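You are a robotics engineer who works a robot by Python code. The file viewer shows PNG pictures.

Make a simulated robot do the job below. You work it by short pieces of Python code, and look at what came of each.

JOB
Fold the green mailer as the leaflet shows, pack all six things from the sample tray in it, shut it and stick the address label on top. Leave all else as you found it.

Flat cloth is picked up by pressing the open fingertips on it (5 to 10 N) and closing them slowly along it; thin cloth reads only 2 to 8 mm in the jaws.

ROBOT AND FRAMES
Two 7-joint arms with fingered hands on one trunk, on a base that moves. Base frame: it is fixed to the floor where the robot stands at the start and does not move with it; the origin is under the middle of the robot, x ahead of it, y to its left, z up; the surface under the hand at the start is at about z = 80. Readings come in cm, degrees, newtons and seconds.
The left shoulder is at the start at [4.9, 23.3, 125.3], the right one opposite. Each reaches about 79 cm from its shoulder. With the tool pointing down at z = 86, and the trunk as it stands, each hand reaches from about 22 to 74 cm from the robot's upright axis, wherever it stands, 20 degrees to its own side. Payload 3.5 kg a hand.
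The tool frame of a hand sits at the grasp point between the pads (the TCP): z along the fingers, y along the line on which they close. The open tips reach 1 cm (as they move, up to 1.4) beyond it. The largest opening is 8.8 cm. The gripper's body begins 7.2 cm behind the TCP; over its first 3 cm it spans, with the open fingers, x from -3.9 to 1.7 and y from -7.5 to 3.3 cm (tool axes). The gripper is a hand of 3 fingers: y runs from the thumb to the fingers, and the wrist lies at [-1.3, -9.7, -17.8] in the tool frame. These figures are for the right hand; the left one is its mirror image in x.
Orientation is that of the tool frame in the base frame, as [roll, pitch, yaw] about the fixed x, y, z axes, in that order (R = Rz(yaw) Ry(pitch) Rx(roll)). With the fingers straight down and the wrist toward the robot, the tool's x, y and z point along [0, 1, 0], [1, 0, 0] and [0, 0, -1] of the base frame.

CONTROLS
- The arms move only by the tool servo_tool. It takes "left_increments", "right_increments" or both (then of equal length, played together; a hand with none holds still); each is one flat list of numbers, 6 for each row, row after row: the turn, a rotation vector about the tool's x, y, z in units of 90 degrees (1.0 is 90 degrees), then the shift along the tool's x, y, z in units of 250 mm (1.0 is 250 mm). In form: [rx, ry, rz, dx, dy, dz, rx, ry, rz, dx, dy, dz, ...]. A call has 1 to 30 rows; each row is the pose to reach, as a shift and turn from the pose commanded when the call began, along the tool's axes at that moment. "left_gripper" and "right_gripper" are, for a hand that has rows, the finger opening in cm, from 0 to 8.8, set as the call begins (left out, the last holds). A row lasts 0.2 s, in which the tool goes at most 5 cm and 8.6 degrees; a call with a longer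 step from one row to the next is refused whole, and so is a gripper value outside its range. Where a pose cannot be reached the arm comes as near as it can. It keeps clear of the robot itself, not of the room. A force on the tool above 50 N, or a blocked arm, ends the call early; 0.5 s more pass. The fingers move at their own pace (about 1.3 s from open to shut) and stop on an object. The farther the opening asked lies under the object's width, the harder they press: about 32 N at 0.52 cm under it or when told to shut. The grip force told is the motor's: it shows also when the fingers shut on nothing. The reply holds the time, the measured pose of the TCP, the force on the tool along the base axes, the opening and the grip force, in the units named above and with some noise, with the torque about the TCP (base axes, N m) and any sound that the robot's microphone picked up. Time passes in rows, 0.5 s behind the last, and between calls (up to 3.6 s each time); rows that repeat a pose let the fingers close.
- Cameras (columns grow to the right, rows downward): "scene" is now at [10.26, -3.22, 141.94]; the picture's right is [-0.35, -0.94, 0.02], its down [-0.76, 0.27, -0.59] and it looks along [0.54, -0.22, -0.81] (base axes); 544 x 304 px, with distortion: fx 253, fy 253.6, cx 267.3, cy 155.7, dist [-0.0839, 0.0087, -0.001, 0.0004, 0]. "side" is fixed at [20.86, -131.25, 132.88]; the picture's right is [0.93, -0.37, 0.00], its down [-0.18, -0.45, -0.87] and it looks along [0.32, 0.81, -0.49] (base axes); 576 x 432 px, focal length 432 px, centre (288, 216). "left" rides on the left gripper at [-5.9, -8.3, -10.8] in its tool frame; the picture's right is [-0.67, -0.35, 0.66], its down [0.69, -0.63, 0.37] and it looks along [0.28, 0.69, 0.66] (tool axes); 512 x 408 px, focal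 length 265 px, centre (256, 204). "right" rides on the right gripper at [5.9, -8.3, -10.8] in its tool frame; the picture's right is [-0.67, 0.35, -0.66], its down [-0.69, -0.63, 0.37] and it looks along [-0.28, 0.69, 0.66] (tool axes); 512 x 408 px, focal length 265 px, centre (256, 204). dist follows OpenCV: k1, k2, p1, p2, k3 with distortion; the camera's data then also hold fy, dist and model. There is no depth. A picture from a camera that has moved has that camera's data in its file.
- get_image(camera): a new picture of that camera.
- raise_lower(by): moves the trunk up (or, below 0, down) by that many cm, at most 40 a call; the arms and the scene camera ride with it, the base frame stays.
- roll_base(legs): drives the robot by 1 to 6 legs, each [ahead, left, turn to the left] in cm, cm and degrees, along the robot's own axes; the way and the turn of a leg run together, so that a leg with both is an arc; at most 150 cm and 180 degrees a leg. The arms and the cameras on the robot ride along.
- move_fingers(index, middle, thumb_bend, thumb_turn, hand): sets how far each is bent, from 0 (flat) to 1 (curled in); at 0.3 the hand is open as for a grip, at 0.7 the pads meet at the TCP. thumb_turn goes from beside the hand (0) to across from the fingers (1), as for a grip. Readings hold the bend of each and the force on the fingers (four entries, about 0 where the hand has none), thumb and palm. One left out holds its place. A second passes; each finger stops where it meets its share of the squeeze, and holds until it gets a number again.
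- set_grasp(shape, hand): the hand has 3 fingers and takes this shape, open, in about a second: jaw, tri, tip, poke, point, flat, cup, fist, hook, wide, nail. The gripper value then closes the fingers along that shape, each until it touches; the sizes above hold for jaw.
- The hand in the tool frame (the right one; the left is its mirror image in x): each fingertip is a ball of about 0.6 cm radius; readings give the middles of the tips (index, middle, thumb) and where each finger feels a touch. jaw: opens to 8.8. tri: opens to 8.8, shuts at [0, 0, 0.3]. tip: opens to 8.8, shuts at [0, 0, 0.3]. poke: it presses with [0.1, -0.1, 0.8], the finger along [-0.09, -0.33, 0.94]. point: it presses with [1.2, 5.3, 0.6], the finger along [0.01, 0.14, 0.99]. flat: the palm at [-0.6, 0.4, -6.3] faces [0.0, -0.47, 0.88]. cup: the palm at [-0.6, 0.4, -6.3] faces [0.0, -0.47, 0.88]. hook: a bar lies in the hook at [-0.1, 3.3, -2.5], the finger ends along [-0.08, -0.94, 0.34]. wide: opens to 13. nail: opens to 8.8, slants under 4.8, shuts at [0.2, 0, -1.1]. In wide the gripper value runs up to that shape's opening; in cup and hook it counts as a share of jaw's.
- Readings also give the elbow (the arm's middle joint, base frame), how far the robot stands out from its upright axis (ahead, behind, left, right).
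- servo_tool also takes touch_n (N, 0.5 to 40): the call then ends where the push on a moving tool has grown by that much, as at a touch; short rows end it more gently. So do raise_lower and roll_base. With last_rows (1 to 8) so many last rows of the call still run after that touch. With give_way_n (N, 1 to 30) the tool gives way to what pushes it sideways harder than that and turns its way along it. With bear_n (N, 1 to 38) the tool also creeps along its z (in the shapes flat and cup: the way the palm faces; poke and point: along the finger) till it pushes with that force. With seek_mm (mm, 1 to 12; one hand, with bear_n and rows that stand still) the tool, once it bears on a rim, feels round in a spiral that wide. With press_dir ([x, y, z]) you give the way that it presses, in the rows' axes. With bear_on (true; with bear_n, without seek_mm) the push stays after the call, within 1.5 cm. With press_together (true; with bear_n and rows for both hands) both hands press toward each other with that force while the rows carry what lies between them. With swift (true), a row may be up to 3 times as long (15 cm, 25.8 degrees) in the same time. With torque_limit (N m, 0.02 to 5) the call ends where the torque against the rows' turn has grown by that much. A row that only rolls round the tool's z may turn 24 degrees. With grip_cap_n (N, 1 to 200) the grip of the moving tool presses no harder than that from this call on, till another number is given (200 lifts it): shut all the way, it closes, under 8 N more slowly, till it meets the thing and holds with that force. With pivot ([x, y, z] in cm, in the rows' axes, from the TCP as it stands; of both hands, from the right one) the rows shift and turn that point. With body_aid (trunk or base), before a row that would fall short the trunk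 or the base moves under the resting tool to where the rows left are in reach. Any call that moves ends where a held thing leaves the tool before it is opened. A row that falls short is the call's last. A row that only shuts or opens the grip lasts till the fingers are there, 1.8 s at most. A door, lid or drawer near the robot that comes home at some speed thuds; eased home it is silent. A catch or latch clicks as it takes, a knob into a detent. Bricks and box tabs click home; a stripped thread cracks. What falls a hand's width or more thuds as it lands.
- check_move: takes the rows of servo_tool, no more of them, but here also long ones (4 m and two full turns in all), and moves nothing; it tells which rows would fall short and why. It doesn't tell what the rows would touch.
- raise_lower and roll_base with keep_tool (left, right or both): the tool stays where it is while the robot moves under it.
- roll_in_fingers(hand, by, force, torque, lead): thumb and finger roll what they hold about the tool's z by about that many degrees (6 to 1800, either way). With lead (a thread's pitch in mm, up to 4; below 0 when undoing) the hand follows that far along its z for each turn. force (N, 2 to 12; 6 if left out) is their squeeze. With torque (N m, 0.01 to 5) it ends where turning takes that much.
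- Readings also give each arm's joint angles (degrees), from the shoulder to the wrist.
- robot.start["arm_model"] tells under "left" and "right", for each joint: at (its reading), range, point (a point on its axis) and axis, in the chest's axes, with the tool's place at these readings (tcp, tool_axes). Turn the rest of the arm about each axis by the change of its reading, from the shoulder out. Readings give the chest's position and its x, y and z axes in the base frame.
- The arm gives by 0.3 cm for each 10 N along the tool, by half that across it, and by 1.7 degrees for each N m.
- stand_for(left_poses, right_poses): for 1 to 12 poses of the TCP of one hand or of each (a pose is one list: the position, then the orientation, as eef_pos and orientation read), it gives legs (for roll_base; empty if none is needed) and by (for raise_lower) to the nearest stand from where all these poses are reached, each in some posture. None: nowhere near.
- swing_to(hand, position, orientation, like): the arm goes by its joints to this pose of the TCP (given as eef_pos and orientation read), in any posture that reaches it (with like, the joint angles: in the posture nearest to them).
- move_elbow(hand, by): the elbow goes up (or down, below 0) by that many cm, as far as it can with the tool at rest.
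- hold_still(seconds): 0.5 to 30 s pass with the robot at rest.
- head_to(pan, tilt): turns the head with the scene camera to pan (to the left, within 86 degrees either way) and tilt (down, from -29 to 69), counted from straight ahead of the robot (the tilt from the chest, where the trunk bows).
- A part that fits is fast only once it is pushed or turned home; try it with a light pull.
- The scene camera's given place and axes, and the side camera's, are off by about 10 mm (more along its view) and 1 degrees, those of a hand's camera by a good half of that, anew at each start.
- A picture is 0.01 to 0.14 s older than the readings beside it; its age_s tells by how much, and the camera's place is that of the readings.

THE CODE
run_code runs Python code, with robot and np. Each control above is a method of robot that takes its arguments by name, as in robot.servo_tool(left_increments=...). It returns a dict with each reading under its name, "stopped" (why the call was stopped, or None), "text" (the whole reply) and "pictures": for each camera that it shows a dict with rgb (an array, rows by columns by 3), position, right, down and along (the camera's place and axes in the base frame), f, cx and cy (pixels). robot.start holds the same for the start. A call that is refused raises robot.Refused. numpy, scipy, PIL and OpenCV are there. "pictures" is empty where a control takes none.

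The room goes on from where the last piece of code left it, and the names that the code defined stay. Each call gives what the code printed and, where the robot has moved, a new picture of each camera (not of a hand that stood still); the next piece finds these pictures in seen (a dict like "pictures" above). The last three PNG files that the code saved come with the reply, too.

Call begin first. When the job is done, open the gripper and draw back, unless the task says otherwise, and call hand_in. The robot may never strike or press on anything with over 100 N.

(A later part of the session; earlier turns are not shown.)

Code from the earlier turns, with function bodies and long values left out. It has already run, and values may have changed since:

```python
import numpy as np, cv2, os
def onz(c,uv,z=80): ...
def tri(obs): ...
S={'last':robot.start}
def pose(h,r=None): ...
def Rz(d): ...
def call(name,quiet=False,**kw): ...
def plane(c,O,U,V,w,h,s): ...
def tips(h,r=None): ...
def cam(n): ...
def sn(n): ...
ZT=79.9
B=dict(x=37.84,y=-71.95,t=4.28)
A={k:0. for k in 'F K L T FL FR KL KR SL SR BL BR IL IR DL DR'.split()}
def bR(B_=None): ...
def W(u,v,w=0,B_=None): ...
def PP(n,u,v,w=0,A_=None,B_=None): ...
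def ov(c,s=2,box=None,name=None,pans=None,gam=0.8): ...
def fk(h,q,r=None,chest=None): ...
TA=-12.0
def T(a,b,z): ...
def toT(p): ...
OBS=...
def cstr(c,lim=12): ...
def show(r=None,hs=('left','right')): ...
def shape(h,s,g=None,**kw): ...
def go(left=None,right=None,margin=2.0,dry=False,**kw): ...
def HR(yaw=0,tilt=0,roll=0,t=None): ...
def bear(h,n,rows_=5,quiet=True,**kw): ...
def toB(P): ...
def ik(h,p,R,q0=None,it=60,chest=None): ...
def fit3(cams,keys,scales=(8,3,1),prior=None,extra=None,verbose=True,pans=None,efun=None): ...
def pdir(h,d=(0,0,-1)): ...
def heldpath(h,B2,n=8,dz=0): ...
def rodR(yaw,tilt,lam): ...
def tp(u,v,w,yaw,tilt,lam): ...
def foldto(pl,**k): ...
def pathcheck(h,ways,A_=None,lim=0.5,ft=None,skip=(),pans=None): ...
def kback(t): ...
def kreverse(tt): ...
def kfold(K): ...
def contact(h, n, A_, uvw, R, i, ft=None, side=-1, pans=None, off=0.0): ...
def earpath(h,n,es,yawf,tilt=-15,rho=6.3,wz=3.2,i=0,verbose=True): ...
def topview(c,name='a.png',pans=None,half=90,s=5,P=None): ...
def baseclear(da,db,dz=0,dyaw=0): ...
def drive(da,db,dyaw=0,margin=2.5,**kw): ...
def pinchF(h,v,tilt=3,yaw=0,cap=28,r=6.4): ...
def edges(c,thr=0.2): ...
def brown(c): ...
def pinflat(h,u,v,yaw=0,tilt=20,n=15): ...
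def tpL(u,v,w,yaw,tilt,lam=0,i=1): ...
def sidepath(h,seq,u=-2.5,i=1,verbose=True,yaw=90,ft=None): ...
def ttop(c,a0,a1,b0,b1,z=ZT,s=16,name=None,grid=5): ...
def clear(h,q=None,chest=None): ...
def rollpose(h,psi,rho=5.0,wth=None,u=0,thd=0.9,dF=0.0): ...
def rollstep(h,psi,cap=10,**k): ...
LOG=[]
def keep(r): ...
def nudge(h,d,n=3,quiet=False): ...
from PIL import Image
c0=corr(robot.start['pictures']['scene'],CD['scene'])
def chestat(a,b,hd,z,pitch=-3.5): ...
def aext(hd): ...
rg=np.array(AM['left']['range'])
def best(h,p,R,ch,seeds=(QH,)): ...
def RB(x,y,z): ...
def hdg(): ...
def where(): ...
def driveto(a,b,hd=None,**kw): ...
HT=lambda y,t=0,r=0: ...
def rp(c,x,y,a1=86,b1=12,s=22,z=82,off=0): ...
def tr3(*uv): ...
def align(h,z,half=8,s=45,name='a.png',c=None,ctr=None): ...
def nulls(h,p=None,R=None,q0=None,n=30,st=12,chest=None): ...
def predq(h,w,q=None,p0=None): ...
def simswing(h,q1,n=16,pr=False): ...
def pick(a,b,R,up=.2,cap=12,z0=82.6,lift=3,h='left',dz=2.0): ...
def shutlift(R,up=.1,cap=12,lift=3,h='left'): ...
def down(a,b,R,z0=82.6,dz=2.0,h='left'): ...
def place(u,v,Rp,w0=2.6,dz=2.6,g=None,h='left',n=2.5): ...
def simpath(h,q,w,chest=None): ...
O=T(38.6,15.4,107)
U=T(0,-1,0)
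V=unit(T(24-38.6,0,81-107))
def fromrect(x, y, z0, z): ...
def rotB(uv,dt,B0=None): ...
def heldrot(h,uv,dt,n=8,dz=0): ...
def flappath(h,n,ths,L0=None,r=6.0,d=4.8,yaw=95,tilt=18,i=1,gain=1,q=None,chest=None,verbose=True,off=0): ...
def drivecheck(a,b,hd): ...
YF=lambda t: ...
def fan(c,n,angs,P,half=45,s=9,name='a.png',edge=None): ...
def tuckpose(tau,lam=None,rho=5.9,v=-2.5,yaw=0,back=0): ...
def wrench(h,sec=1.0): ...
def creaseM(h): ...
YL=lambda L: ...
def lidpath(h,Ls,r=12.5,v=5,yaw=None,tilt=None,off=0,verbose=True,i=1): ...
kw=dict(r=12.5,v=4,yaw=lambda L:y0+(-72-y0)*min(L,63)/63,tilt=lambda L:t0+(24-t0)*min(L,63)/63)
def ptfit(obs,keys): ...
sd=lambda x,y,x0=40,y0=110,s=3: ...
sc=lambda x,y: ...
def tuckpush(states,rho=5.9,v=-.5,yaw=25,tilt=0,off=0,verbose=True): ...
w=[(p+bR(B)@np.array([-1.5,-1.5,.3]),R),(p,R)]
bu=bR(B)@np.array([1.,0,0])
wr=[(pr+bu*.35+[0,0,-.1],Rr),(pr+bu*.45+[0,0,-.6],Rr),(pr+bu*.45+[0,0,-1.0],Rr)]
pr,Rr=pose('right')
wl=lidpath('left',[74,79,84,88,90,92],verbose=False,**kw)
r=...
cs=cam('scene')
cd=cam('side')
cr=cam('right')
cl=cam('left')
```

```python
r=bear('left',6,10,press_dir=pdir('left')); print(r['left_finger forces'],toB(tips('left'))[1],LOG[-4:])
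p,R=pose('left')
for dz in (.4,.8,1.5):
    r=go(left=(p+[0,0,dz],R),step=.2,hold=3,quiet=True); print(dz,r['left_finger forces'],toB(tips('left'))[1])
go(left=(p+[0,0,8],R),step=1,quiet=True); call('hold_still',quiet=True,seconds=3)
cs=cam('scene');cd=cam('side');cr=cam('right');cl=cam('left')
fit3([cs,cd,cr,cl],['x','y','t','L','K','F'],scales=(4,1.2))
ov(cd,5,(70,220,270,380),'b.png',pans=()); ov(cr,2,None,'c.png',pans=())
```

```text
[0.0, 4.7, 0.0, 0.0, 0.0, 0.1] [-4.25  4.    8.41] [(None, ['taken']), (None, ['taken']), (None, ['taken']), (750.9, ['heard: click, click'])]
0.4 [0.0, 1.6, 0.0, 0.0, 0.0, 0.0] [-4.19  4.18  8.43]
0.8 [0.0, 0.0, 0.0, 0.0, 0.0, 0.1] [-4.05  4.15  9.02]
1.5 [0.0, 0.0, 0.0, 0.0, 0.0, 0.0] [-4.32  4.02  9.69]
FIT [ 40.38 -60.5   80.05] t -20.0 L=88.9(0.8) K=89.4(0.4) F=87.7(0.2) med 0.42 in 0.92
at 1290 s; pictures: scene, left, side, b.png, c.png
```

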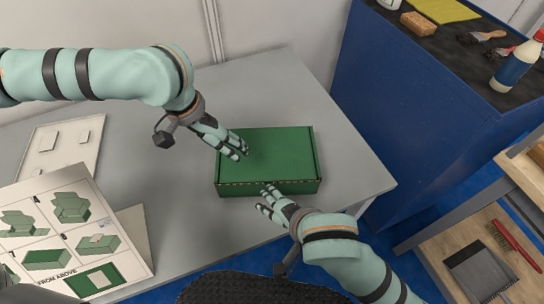

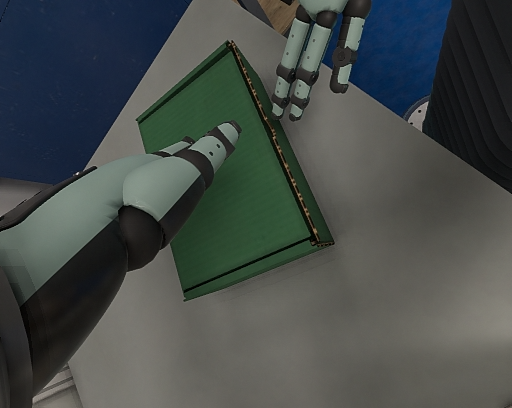

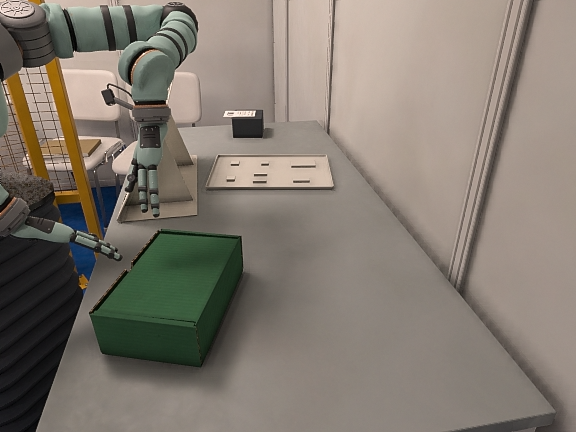

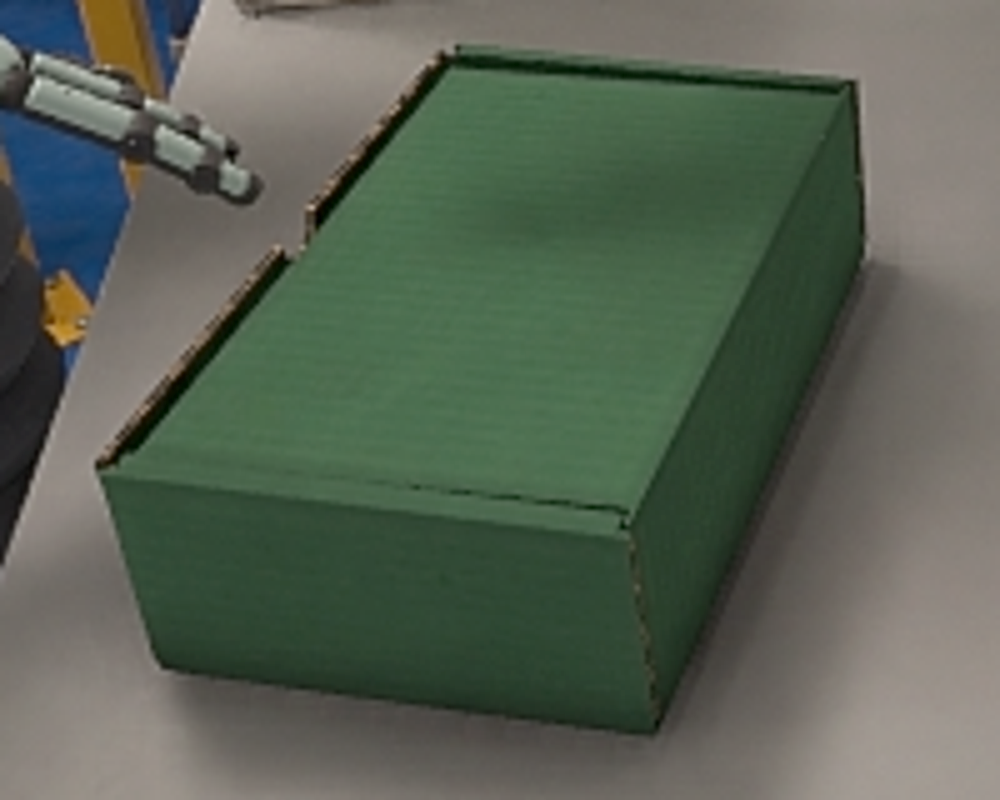

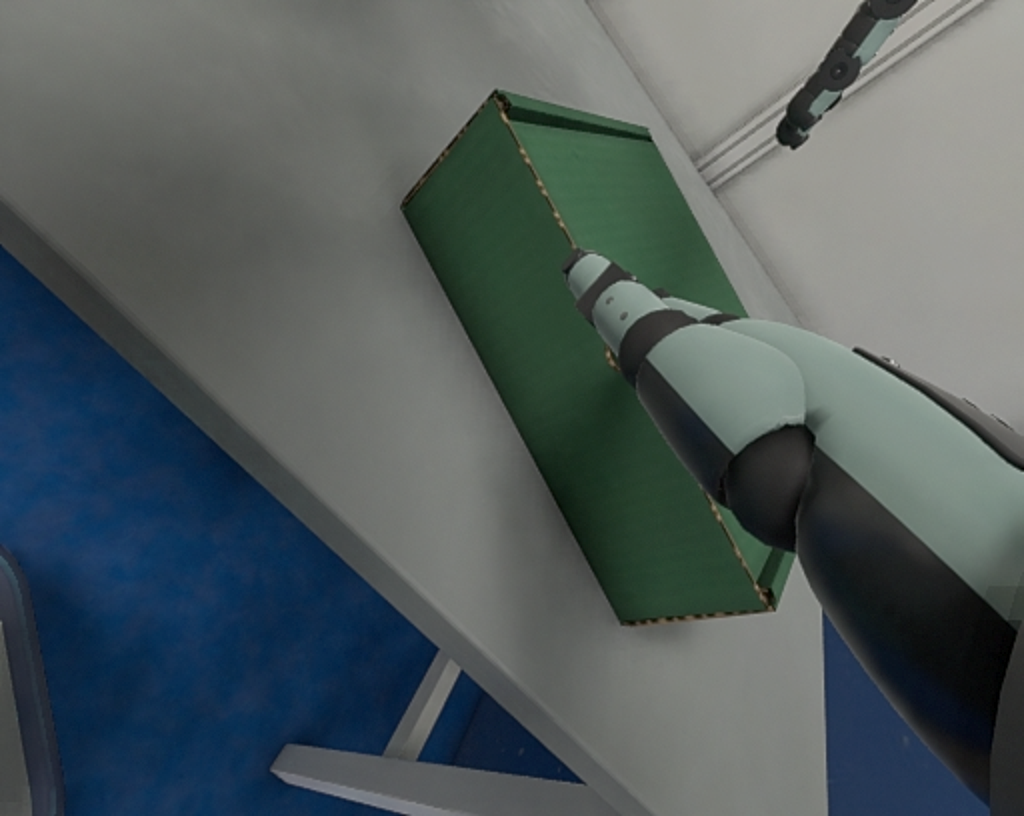

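```python
def crop(c,box,s): 
    return cv2.resize(c['rgb'][box[1]:box[3],box[0]:box[2]],None,fx=s,fy=s,interpolation=cv2.INTER_CUBIC)
cd=cam('side')
Image.fromarray(np.hstack([crop(c0,(72,112,152,176),10),crop(cd,(212,95,292,159),10)])).save('a.png')
call('head_to',quiet=True,pan=85,tilt=35); Image.fromarray(cam('scene')['rgb']).resize((1088,608),Image.LANCZOS).save('b.png')
```

```text
at 1292 s; pictures: scene, side, a.png, b.png
```

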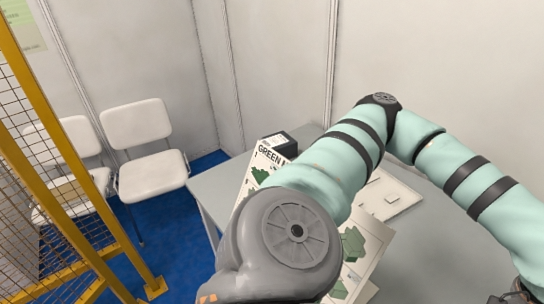

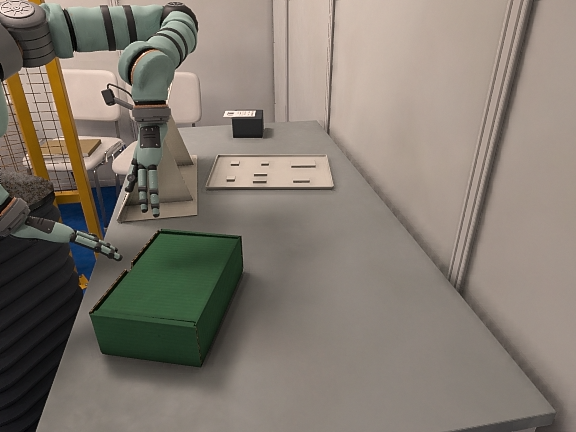

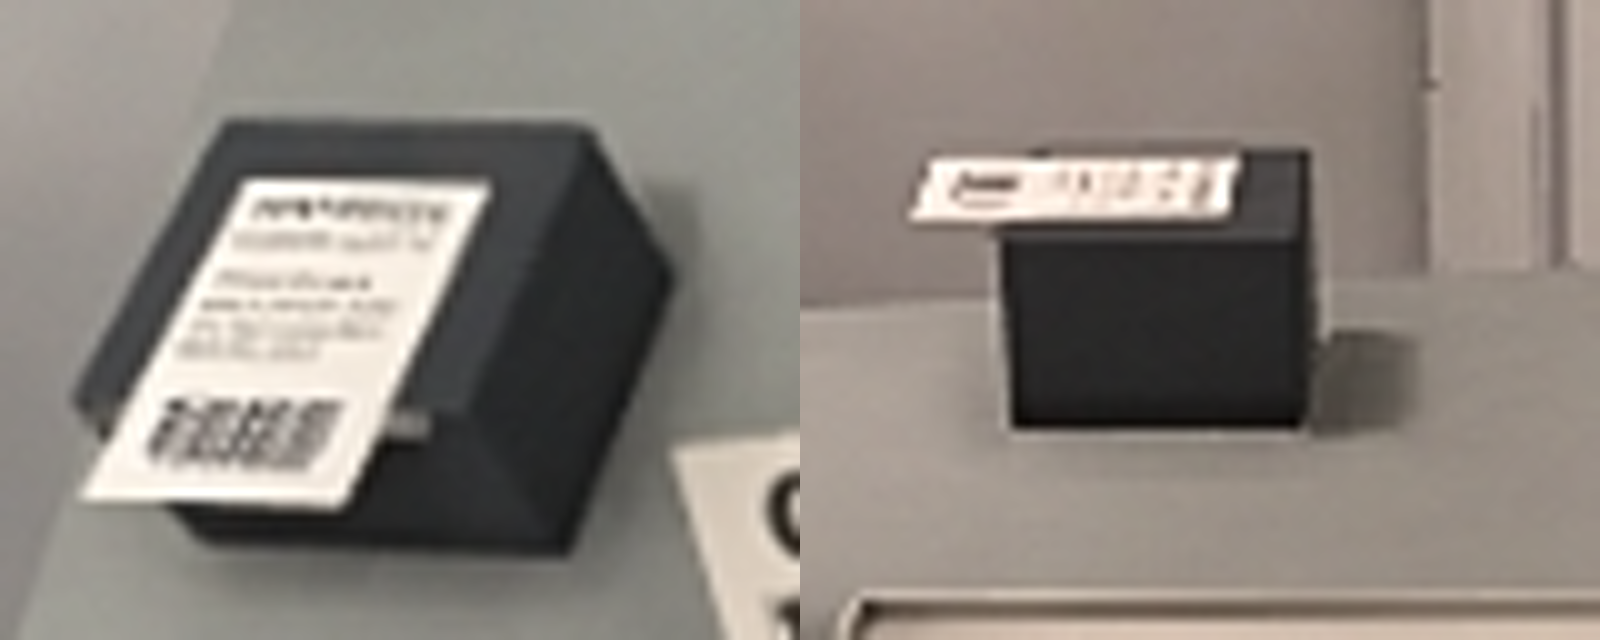

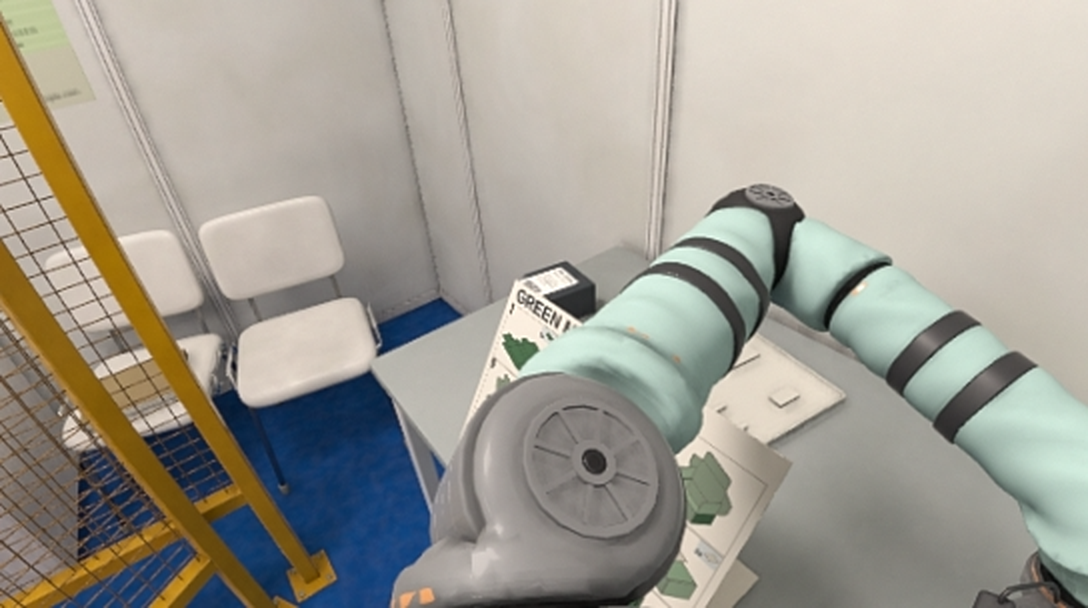

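```python
cp=sn('scene')
f0=lambda x,y:(c0,np.array([72+x/10-.5,112+y/10-.5])); f1=lambda x,y:(cd,np.array([212+(x-800)/10-.5,95+y/10-.5]))
LB={}
for n,u0,u1 in (('FL',(80,499),(930,156)),('FR',(345,506),(908,220)),('BL',(243,181),(1243,155)),('BR',(490,185),(1228,219)),('dFR',(465,415),(1001,238)),('dBR',(590,126),(1305,240)),('dFRb',(568,555),(1013,428))):
    P,e=tri([f0(*u0),f1(*u1)]); LB[n]=P; print(n,toT(P),np.round(e,2))
print('post foot',toT(onz(cp,(155,288),0)),toT(onz(cd,(74,287),0)),'2nd',toT(onz(cp,(130,304),0)),'chair',toT(onz(cp,(185,186),45)),toT(onz(cp,(122,203),45)),'table corner',toT(onz(cp,(186,182),ZT)))
print(toT(onz(cp,(120,247),20)),toT(onz(cp,(0,300),20)))
```

```text
FL [54.23 40.89 87.51] [0.32 0.32]
FR [53.08 33.46 87.31] [0.39 0.39]
BL [65.85 39.34 87.31] [0.18 0.18]
BR [64.49 31.69 87.23] [0.31 0.31]
dFR [56.15 30.95 87.09] [0.21 0.21]
dBR [66.94 29.31 86.93] [0.2 0.2]
dFRb [56.2  31.   79.99] [0.28 0.28]
post foot [-11.01  68.68   0.  ] [-23.59  58.16   0.  ] 2nd [-26.53  68.19   0.  ] chair [29.81 87.81 45.  ] [-5.45 99.01 45.  ] table corner [22.72 46.12 79.9 ]
[-18.15  93.28  20.  ] [-85.02  99.86  20.  ]
at 1292 s; pictures: none, as the robot has not moved
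```

```python
OBS['fence']=np.array([T(a,b,z) for a,b in [(-8,56),(-16,55),(-26,55),(-40,56),(-55,57)] for z in range(60,170,6)])
DISP=np.array([T(56.15,30.95,0)+Rz(TA-8.3)@np.array([x,y,z]) for x in np.linspace(0,11,6) for y in np.linspace(0,11,6) for z in (81,84,87.1)])
call('head_to',quiet=True,pan=30,tilt=50)
p,R=pose('right'); w=[(p+bR(B)@np.array([-1,-8,4]),R),(RB(36,-20,97),HR(25,5,t=hdg()))]; print(go(right=w,dry=True),pathcheck('right',w,lim=1.5))
p,R=pose('left'); wl=[(p+[0,0,8],R),(T(45,-42,116),HT(-35,-10))]; print(go(left=wl,dry=True))
for st in [(-6,10,-32,121.8),(-6,18,-32,121.8),(-8,14,-20,118)]:
    ch=chestat(*st); q,*o=simpath('left',np.array(S['last']['left_joint angles']),wl)
    R=HT(-8.3,-62); P=T(55,37,87.3)
    q,*o=simpath('left',q,[(T(48,36,104),HT(-12,-40)),(P-R[:,2]*0+T(-5,.7,1),R),(P,R)],ch); print(st,q.astype(int),o,toT(fk('left',q,chest=ch)[0][3]).round(0),cstr(clear('left',q,ch),10))
```

```text
DRY right ikerr 1.0 [  17  -19   14  138   67 -160   32]  mutual 13.3
[] {}
DRY left ikerr 0.0 [ 85  98 -62 141  90 -79  92]  mutual 13.6
[]
(-6, 10, -32, 121.8) [ -6   0  47  92 -64  32  56] [np.float64(2.0), 11.1, 6, 2] [ 8. 32. 92.] table:2.3(wrist)
(-6, 18, -32, 121.8) [ -6  60 -36  97 -53 -77 157] [np.float64(3.5), 13.1, 61, 2] [ 22.  59. 105.] table:2.3(wrist)
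(-8, 14, -20, 118) [  1   5  24  93 -65  15  64] [np.float64(0.0), 13.6, 5, 2] [ 7. 39. 88.] table:1.9(fore2)
at 1294 s; pictures: scene, side
```

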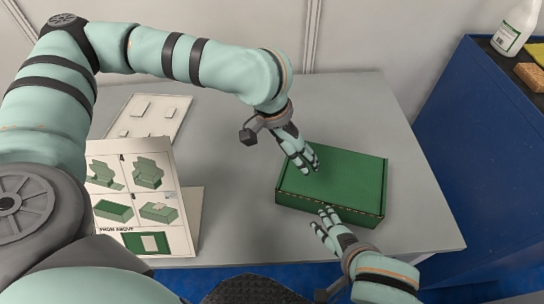

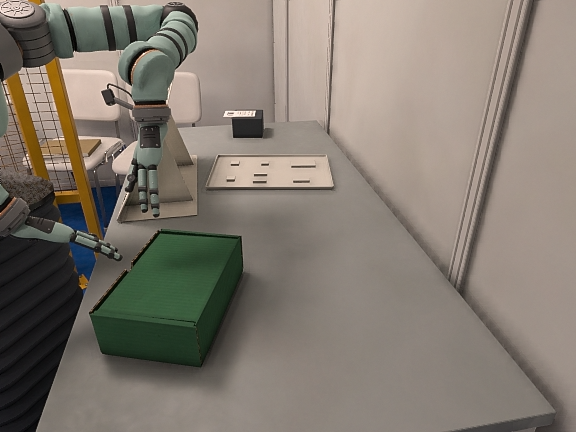

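```python
sd0=[np.array(s,float) for s in ([60,26,-85,101,-2,-130,145],[50,25,-50,100,10,-110,110],[30,20,-30,100,10,-100,90])]
def bestall(h,P,R,ch,seeds):
    o=[]
    for q0 in seeds:
        q,e=ik(h,P,R,q0,chest=ch)
        if e>.3: continue
        c=clear(h,q,ch); jm=np.minimum(q-rg[:,0],rg[:,1]-q).min()
        o.append((int(jm),q.astype(int).tolist(),toT(fk(h,q,chest=ch)[0][3]).round(0).tolist(),cstr(c,6)))
    return sorted(o,reverse=True)[:1]
R=HT(-8.3,-62); P=T(55,37,87.3)
for st in [(-10,10,0,118),(-10,20,0,118),(-10,15,0,110),(-12,20,-12,112),(-12,10,10,112),(-16,20,-10,106),(-8,15,-10,121.8)]:
    print(st,bestall('left',P,R,chestat(*st),sd0))
R=HR(0,-73); P=W(-4.5,-1.9,11)
for st in [(-14,-50,-20,112),(-20,-54,-20,112),(-16,-54,-35,112),(-20,-54,-30,106),(-14,-54,-35,118),(-14,-45,-35,112)]:
    print(st,bestall('left',P,R,chestat(*st),sd0))
```

```text
(-10, 10, 0, 118) [(13, [30, 39, -41, 69, -89, -35, 158], [10.0, 50.0, 97.0], 'table:2.3(wrist)')]
(-10, 20, 0, 118) [(30, [35, 31, -49, 71, -70, -43, 141], [12.0, 56.0, 97.0], 'table:2.3(wrist)')]
(-10, 15, 0, 110) [(52, [31, 39, -35, 86, -57, -31, 119], [10.0, 55.0, 90.0], 'table:2.3(wrist)')]
(-12, 20, -12, 112) [(48, [24, 45, -34, 90, -52, -44, 123], [13.0, 59.0, 92.0], 'table:2.3(wrist)')]
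(-12, 10, 10, 112) [(16, [44, 28, -41, 61, -95, -23, 155], [8.0, 48.0, 93.0], 'table:2.3(wrist)')]
(-16, 20, -10, 106) [(56, [33, 43, -32, 87, -42, -37, 110], [12.0, 58.0, 88.0], 'fence:5.5(upper) table:2.0(fore)')]
(-8, 15, -10, 121.8) [(19, [19, 43, -41, 78, -76, -48, 152], [13.0, 55.0, 100.0], 'table:2.3(wrist)')]
(-14, -50, -20, 112) [(36, [43, 33, -76, 107, -33, -103, 131], [21.0, -25.0, 93.0], 'leaflet:2.6(upper) table:3.4(wrist)')]
(-20, -54, -20, 112) [(39, [28, 34, -53, 104, -52, -73, 121], [11.0, -25.0, 89.0], 'table:3.4(wrist)')]
(-16, -54, -35, 112) [(22, [26, 53, -66, 121, -33, -109, 136], [23.0, -26.0, 94.0], 'leaflet:1.6(upper) table:3.4(wrist)')]
(-20, -54, -30, 106) [(22, [21, 44, -43, 121, -40, -79, 112], [15.0, -24.0, 85.0], 'leaflet:4.2(fore) table:1.9(fore)')]
(-14, -54, -35, 118) [(32, [8, 39, -52, 111, -58, -90, 130], [17.0, -25.0, 93.0], 'table:3.4(wrist)')]
(-14, -45, -35, 112) [(33, [23, 30, -54, 110, -47, -93, 117], [20.0, -24.0, 87.0], 'leaflet:0.8(upper) table:1.0(fore)')]
at 1294 s; pictures: none, as the robot has not moved
```

```python
p,R=pose('left'); wl=[(p+[0,0,6]+T(2,-6,0),Rz(15)@R)]; print(go(left=wl,dry=True)); go(left=wl,quiet=True)
print(drivecheck(-22,-46,-32),baseclear(-19.3,-4.4))
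driveto(-22,-46); show()
call('head_to',quiet=True,pan=86,tilt=50); c1=cam('scene'); call('head_to',quiet=True,pan=-86,tilt=50); c2=cam('scene'); call('head_to',quiet=True,pan=20,tilt=50)
Image.fromarray(np.vstack([c1['rgb'],c2['rgb']])).resize((816,912),Image.LANCZOS).save('a.png')
Image.fromarray(np.hstack([ttop(c,-110,60,-140,110,z=0,s=3,grid=20) for c in (c1,c2)])).save('b.png')
w=[(RB(30,-22,80),HR(20,10,t=hdg())),(RB(14,-32,72),HR(15,35,t=hdg()))]; print(go(right=w,dry=True))
```

```text
DRY left ikerr 0.0 [ 86  61 -73 114 114 -87  52] leaflet:11.6(upper) mutual 13.6
[]
{} {}
robot [-21.94 -46.22   0.  ] -32.2 None
L T [ 20.01 -56.69 104.61] box [-20.44  -3.37  24.56] F [-0.2, 0.1, 0.2] w 8.05 ff [0.1, 0.0, 0.0, 0.1, 0.0, 0.0] j [86, 61, -73, 115, 114, -87, 53] 
R T [  2.16 -61.27  88.09] box [-35.66 -13.77   8.04] F [-0.8, -0.6, 0.1] w 0.01 ff [0.1, 0.0, 0.1, 0.1, 0.1, 0.1] j [12, 14, -50, 131, 36, -109, 59] 
DRY right ikerr 0.0 [-18  55 -29 120  53 -79  47]  mutual 19.3
[]
at 1304 s; pictures: scene, right, left, side, a.png, b.png
```

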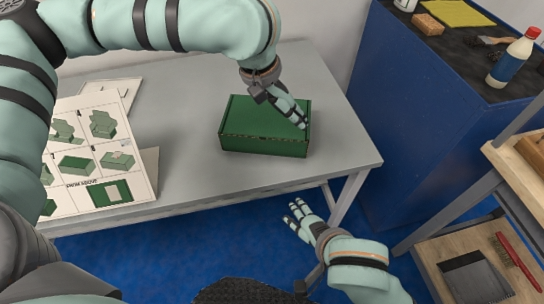

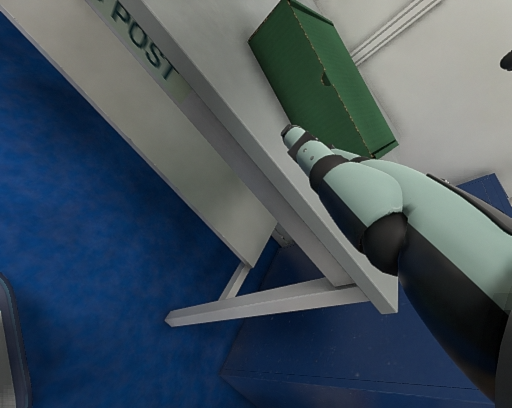

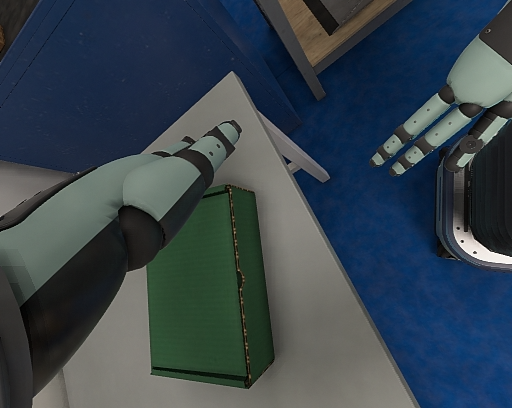

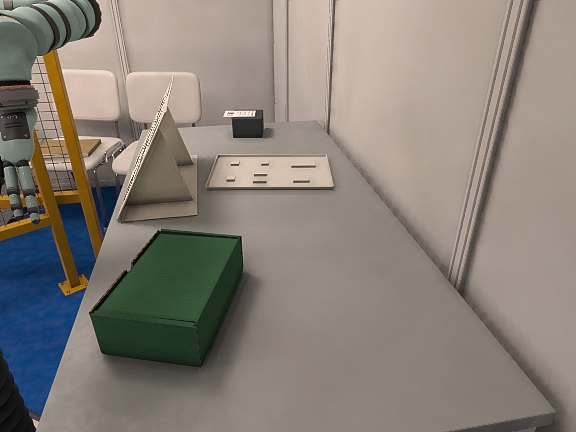

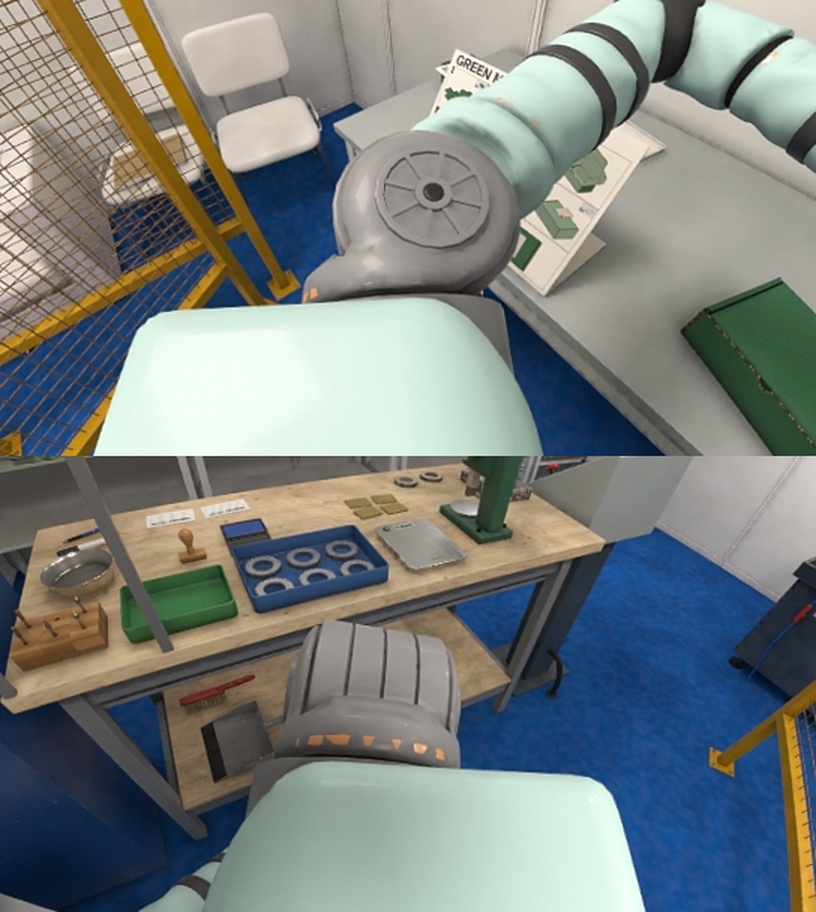

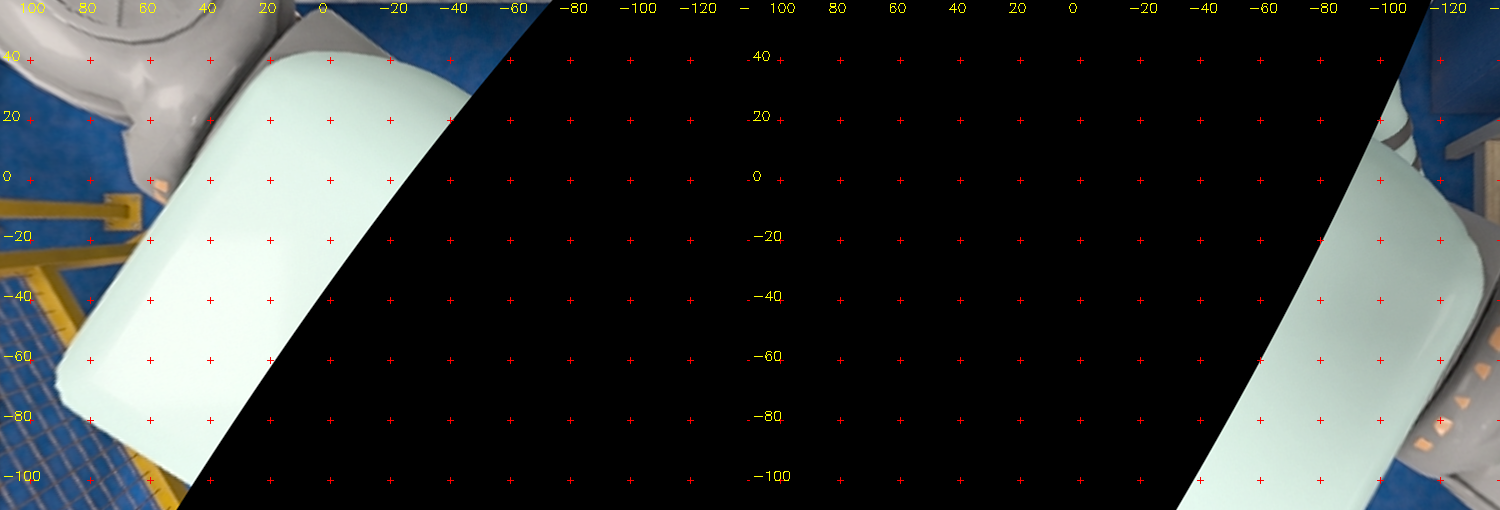

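```python
print('far post',toT(onz(c2,(720/1.5,(760-456)/1.5),0)))
for z in (0,15,25): print(z,[toT(onz(c1,np.array(u)/1.5,z)).round(0).tolist() for u in [(218,272),(150,350),(75,448)]],[toT(onz(cp,np.array(u)/2,z)).round(0).tolist() for u in [(205,568),(170,606)]],[toT(onz(c2,np.array(u)/1.5,z)).round(0).tolist() for u in [(795,290),(800,450)]])
print('post2',[toT(onz(c1,np.array(u)/1.5,z)).round(0).tolist() for u,z in [((262,305),0),((262,305),10)]], toT(onz(cd,(20,268),0)))
Image.fromarray(np.hstack([crop(c1,(0,0,230,304),3),crop(cd,(0,0,130,304),3)])).save('a.png')
```

```text
far post [-210.57  -49.49    0.  ]
0 [[-33.0, 95.0, 0.0], [-72.0, 75.0, 0.0], [-108.0, 53.0, 0.0]] [[-38.0, 92.0, 0.0], [-50.0, 86.0, 0.0]] [[-262.0, -32.0, 0.0], [-181.0, 10.0, 0.0]]
15 [[-31.0, 81.0, 15.0], [-66.0, 63.0, 15.0], [-98.0, 43.0, 15.0]] [[-34.0, 79.0, 15.0], [-44.0, 73.0, 15.0]] [[-237.0, -34.0, 15.0], [-165.0, 3.0, 15.0]]
25 [[-30.0, 71.0, 25.0], [-61.0, 54.0, 25.0], [-91.0, 36.0, 25.0]] [[-30.0, 70.0, 25.0], [-40.0, 64.0, 25.0]] [[-220.0, -36.0, 25.0], [-153.0, -2.0, 25.0]]
post2 [[-23.0, 65.0, 0.0], [-22.0, 57.0, 10.0]] [-54.72  79.48   0.  ]
at 1304 s; pictures: a.png
```

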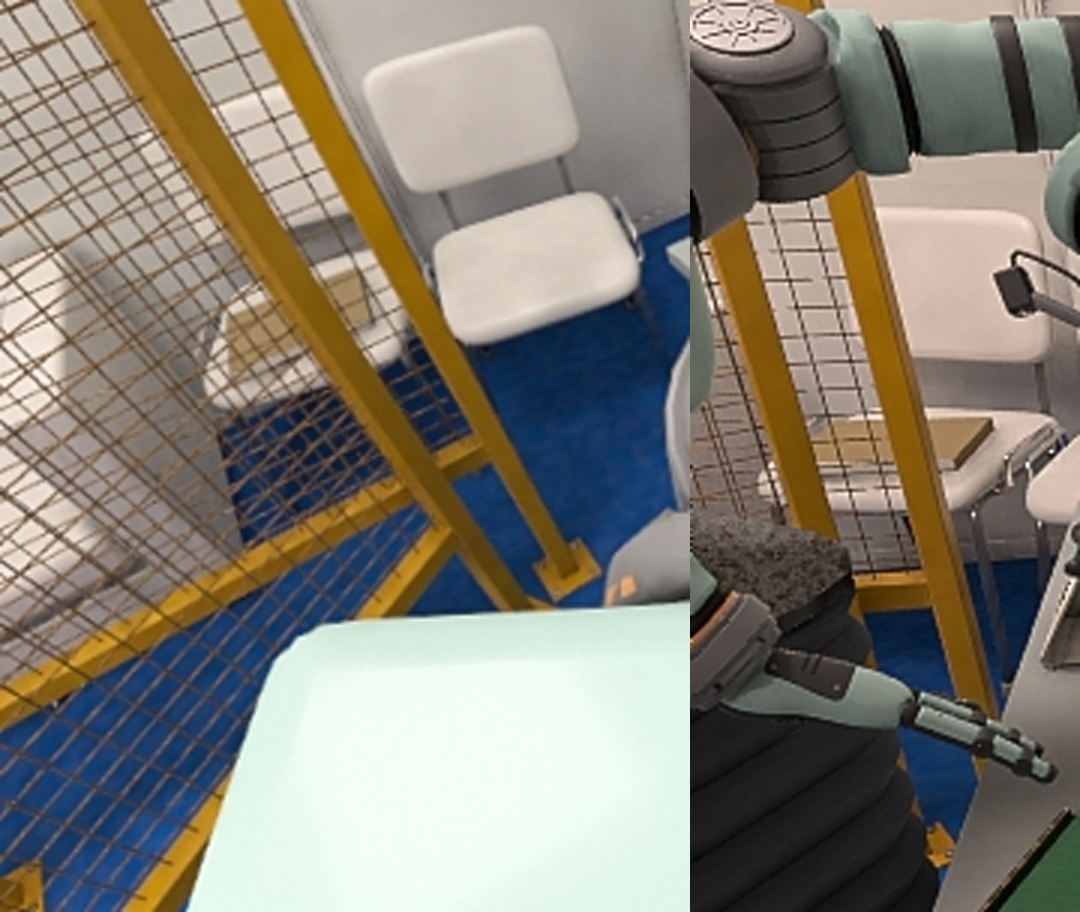

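```python
OBS['fence']=np.array([T(a,b,z) for a,b in [(-10,64),(-22,57),(-30,53),(-40,48),(-55,40),(-70,31)] for z in range(60,170,6)])
w=[(RB(30,-22,80),HR(20,10,t=hdg())),(RB(14,-32,72),HR(15,35,t=hdg()))]; go(right=w); print(S['last']['stands out'])
shape('left','jaw',3.0)
print(drivecheck(-26,-46,-8),baseclear(-4,0,0,24))
driveto(-26,-46,-8); show()
Rc=HR(0,-58,t=hdg())
for w in ([(RB(46,20,100),HR(-10,0,t=hdg())),(RB(45,26,98),Rc)],[(RB(48,24,94),HR(-25,-20,t=hdg())),(RB(45,26,98),Rc)]):
    q,*o=simpath('left',np.array(S['last']['left_joint angles']),w); print(q.astype(int),o,toT(fk('left',q)[0][3]))
```

```text
R T [-27.08 -80.8   71.72] box [-56.48 -42.11  -8.33] F [-0.4, 0.6, -0.2] w 0.01 ff [0.1, 0.0, 0.1, 0.0, 0.0, 0.1] j [-18, 55, -30, 121, 52, -79, 47] 
[49.2, 25.6, 48.2, 55.8]
{} {}
robot [-26.44 -45.48   0.  ] -7.899999999999999 None
L T [ 16.57 -38.38 104.44] box [-29.93  12.66  24.39] F [0.0, 0.3, 0.0] w 3.16 ff [0.0, 0.0, 0.0, 0.0, 0.1, 0.0] j [86, 61, -73, 115, 115, -87, 53] 
R T [-16.57 -79.51  71.66] box [-47.03 -37.31  -8.39] F [-0.4, 0.2, -0.3] w 0.01 ff [0.0, 0.0, 0.0, 0.0, 0.0, 0.0] j [-18, 55, -30, 121, 52, -79, 47] 
[ 28  72 -70 128 -30 -87 140] [np.float64(0.0), 11.6, 72, 6] [ -5.71   2.78 111.88]
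[ -6  43 -22 127 -45 -44  99] [np.float64(0.0), 7.3, 34, 15] [-19.15  -2.27  98.99]
at 1314 s; pictures: scene, right, left, side
```

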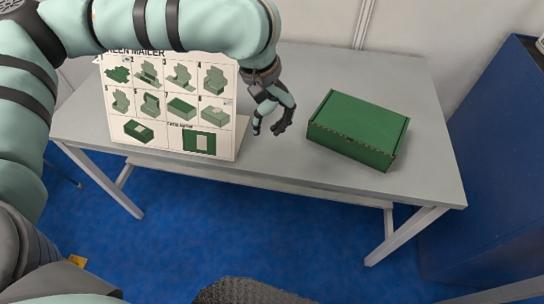

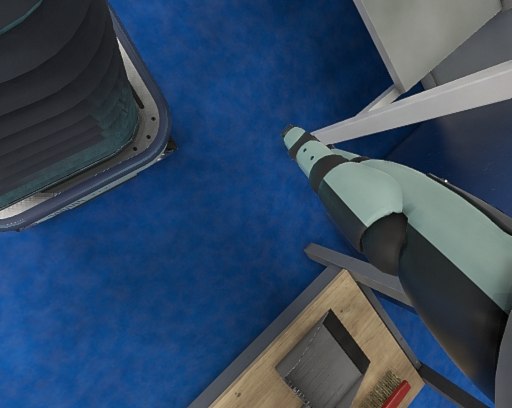

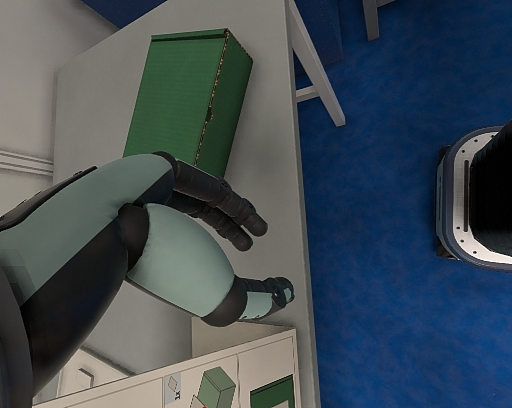

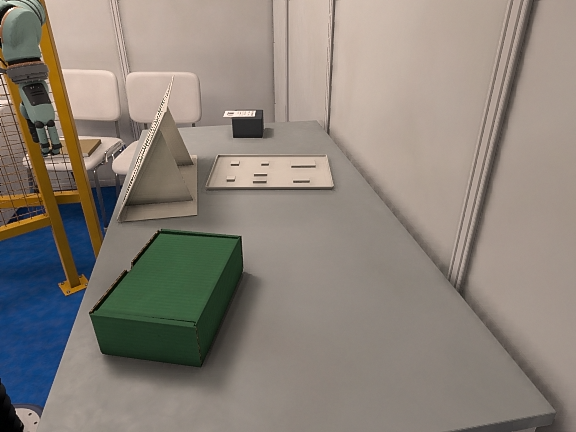

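```python
call('move_elbow',quiet=True,hand='right',by=-20); print(S['last']['stands out'],toT(S['last']['right_elbow']))
w=[(RB(46,18,100),HR(-15,-8,t=hdg())),(RB(44,26,98),Rc)]; print(go(left=w,dry=True)); go(left=w); print(toT(S['last']['left_elbow']),S['last']['stands out'])
print(baseclear(0,48))
```

```text
[47.0, 24.7, 48.4, 38.2] [-40.99 -70.16  94.62]
DRY left ikerr 0.0 [ 23  71 -65 130 -32 -85 137]  mutual 37.0
[]
L T [ 20.63 -26.03  98.12] box [-30.33  25.66  18.07] F [-0.4, 0.3, -0.4] w 3.16 ff [0.0, 0.0, 0.1, 0.1, 0.0, 0.0] j [22, 71, -64, 130, -33, -85, 137] 
[ -7.18   3.08 110.73] [46.0, 24.7, 57.6, 38.1]
{}
at 1320 s; pictures: scene, left, side
```

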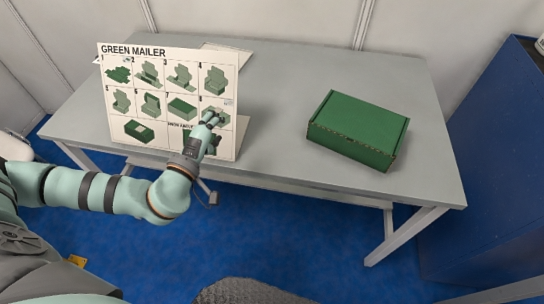

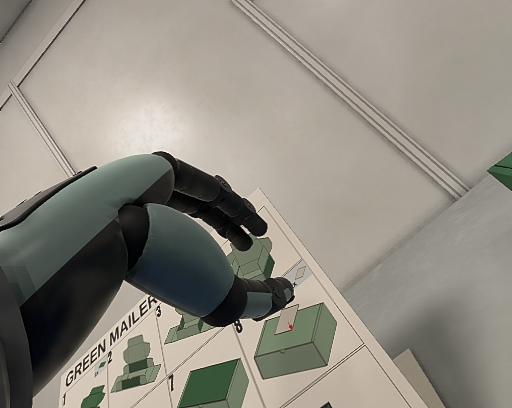

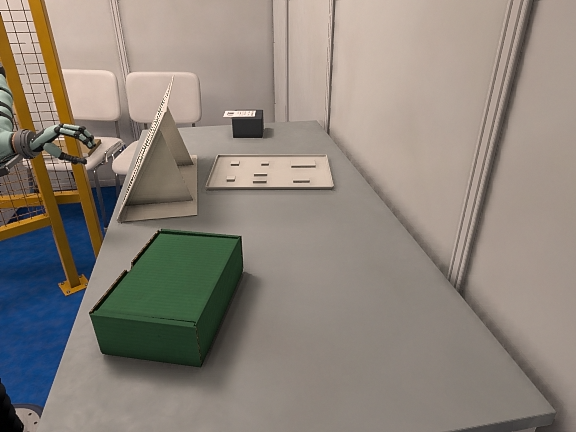

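```python
call('move_elbow',quiet=True,hand='left',by=-12); show(hs=('left',)); print(toT(S['last']['left_elbow']),S['last']['stands out'])
driveto(-26,-25); c=cam('scene'); im=plane(c,O,U,V,41.4,29.8,30); Image.fromarray(im).save('b.png')
print(baseclear(0,21)); driveto(-26,-4)
print(baseclear(13,11)); driveto(-13,7); call('head_to',quiet=True,pan=25,tilt=50); show(); print(S['last']['stands out'],toT(S['last']['left_elbow']))
```

```text
L T [ 20.58 -26.02  98.14] box [-30.39  25.65  18.09] F [-0.2, -0.2, -0.7] w 3.16 ff [0.0, 0.1, 0.0, 0.0, 0.1, 0.1] j [-7, 44, -23, 129, -45, -45, 100] 
[-20.07  -1.95  99.4 ] [45.9, 24.7, 52.0, 38.1]
robot [-25.72 -25.2    0.  ] -7.899999999999999 None
{}
robot [-25.82  -4.5    0.  ] -7.899999999999999 None
{}
robot [-13.02   7.2    0.  ] -8.0 None
L T [33.67 27.34 98.09] box [-36.3   80.27  18.04] F [1.0, 0.5, 0.2] w 3.16 ff [0.0, 0.0, 0.1, 0.1, 0.1, 0.1] j [-7, 44, -23, 129, -46, -45, 100] 
R T [ -3.53 -26.46  71.65] box [-52.89  17.    -8.4 ] F [-0.4, 0.4, 0.1] w 0.01 ff [0.1, 0.0, 0.0, 0.1, 0.1, 0.0] j [-28, 4, 7, 120, 45, -106, 7] 
[45.9, 24.8, 52.0, 38.1] [-7.22 51.22 99.13]
at 1329 s; pictures: scene, right, left, side, b.png
```

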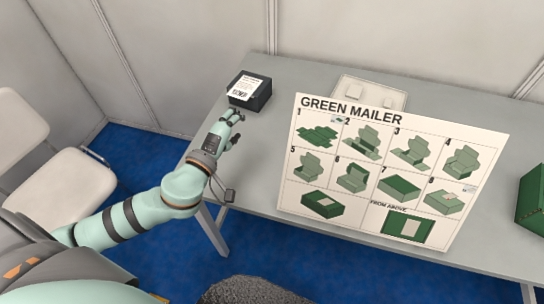

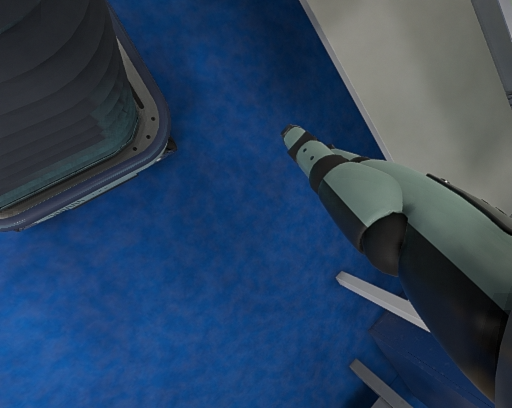

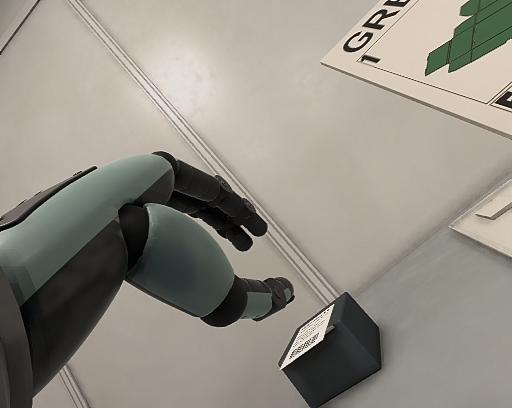

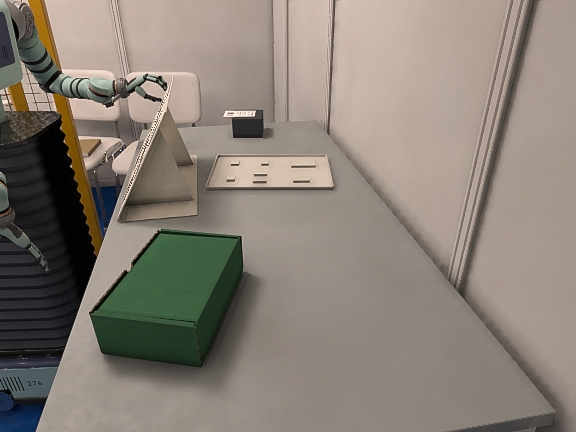

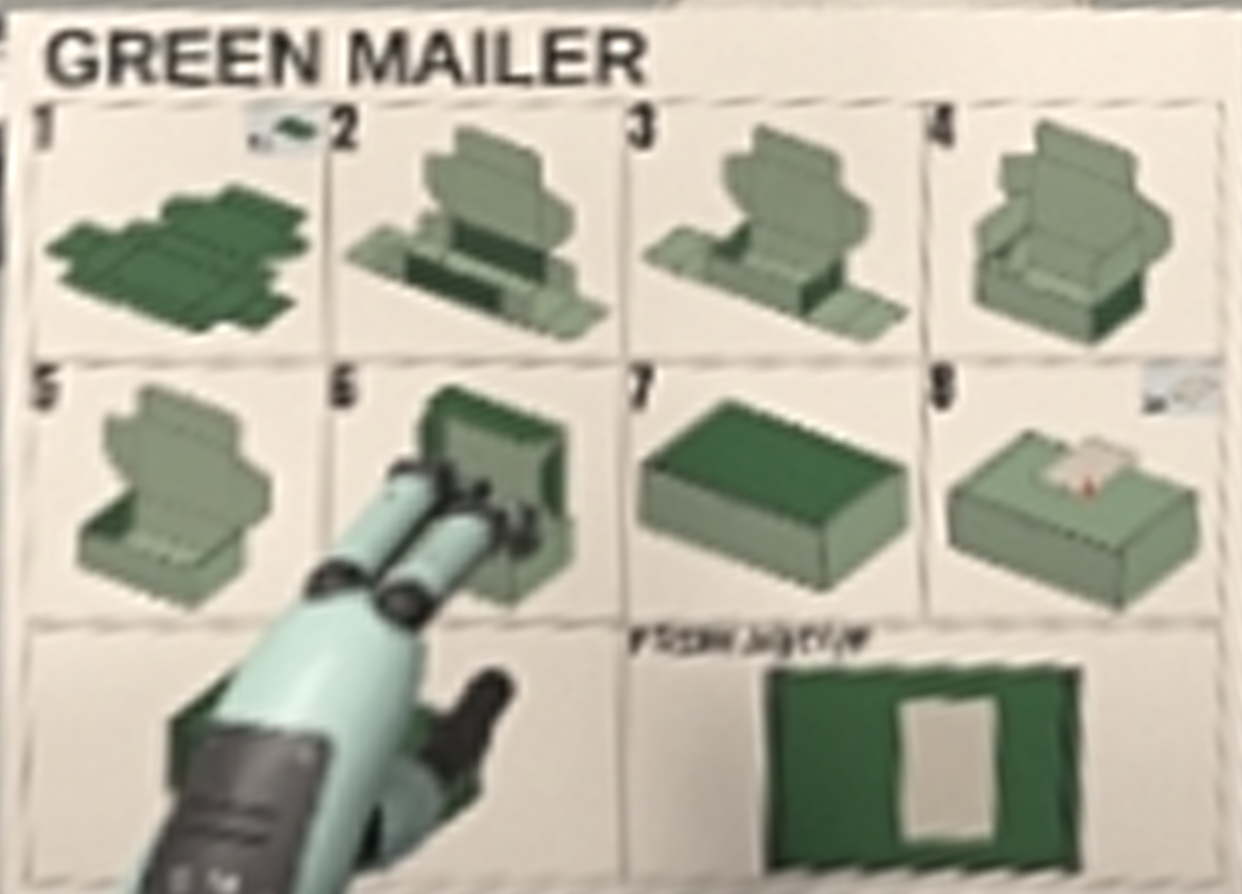

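```python
where()
print(S['last']['text'][:2500])
```

```text
time_s: 1329.2
left_eef_pos: [38.62, 19.74, 98.09]
left_orientation: [121.9, 0.0, 70.3]
left_contact_force: [1.0, 0.5, 0.2]
left_moment: [0.0, 0.01, 0.02]
left_grip_width: 3.16
left_finger_force: 0.0
left_shape: jaw
left_bend: [0.57, 0.57, 0.55, 1.0]
left_finger forces: [0.0, 0.0, 0.1, 0.1, 0.1, 0.1]
left_fingertips: [[-0.52, 2.15, 0.25], [0.94, 2.13, 0.3], [0.03, -2.13, 0.19]]
left_joint angles: [-7.8, 44.5, -23.2, 129.2, -46.1, -45.7, 100.2]
left_elbow: [3.59, 51.6, 99.13]
right_eef_pos: [-8.95, -25.15, 71.65]
right_orientation: [-145.3, 0.1, 85.2]
right_contact_force: [-0.4, 0.4, 0.1]
right_moment: [0.01, 0.0, -0.01]
right_grip_width: 0.01
right_finger_force: 0.1
right_shape: flat
right_bend: [0.0, 0.0, 0.7, 0.0]
right_finger forces: [0.1, 0.0, 0.0, 0.1, 0.1, 0.0]
right_fingertips: [[1.0, 8.1, -2.13], [-0.98, 8.92, -1.61], [3.43, 4.83, -3.96]]
right_joint angles: [-28.5, 4.9, 7.2, 120.5, 45.3, -106.7, 7.3]
right_elbow: [-30.99, -11.0, 94.85]
trunk travel left (down, up): [-29.2, 16.2]
robot x, y, heading: [-11.26, 9.74, -20.0]
stands out: [45.9, 24.8, 52.0, 38.1]
chest position: [-12.23, 10.06, 121.67]
chest axes: [[0.9386, -0.3376, -0.0715], [0.3385, 0.941, -0.0004], [0.0674, -0.0238, 0.9974]]
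head pan, tilt: [25.0, 50.1]
at 1329 s; pictures: none, as the robot has not moved
```

```python
for n in ['scene','side','left']:
    c=cam(n); Image.fromarray(c['rgb']).resize((c['rgb'].shape[1]*2,c['rgb'].shape[0]*2),Image.LANCZOS).save(n+'_now.png')
print(where(), toT(pose('left')[0]))
print(DISP.shape if hasattr(DISP,'shape') else DISP)
print(list(OBS.keys()))
```

```text
(np.float64(-13.039001852827626), np.float64(7.186071992539297), -8.0) [33.67 27.34 98.09]
(108, 3)
['leaflet', 'post', 'cab', 'wall', 'fence']
at 1329 s; pictures: scene_now.png, side_now.png, left_now.png
```

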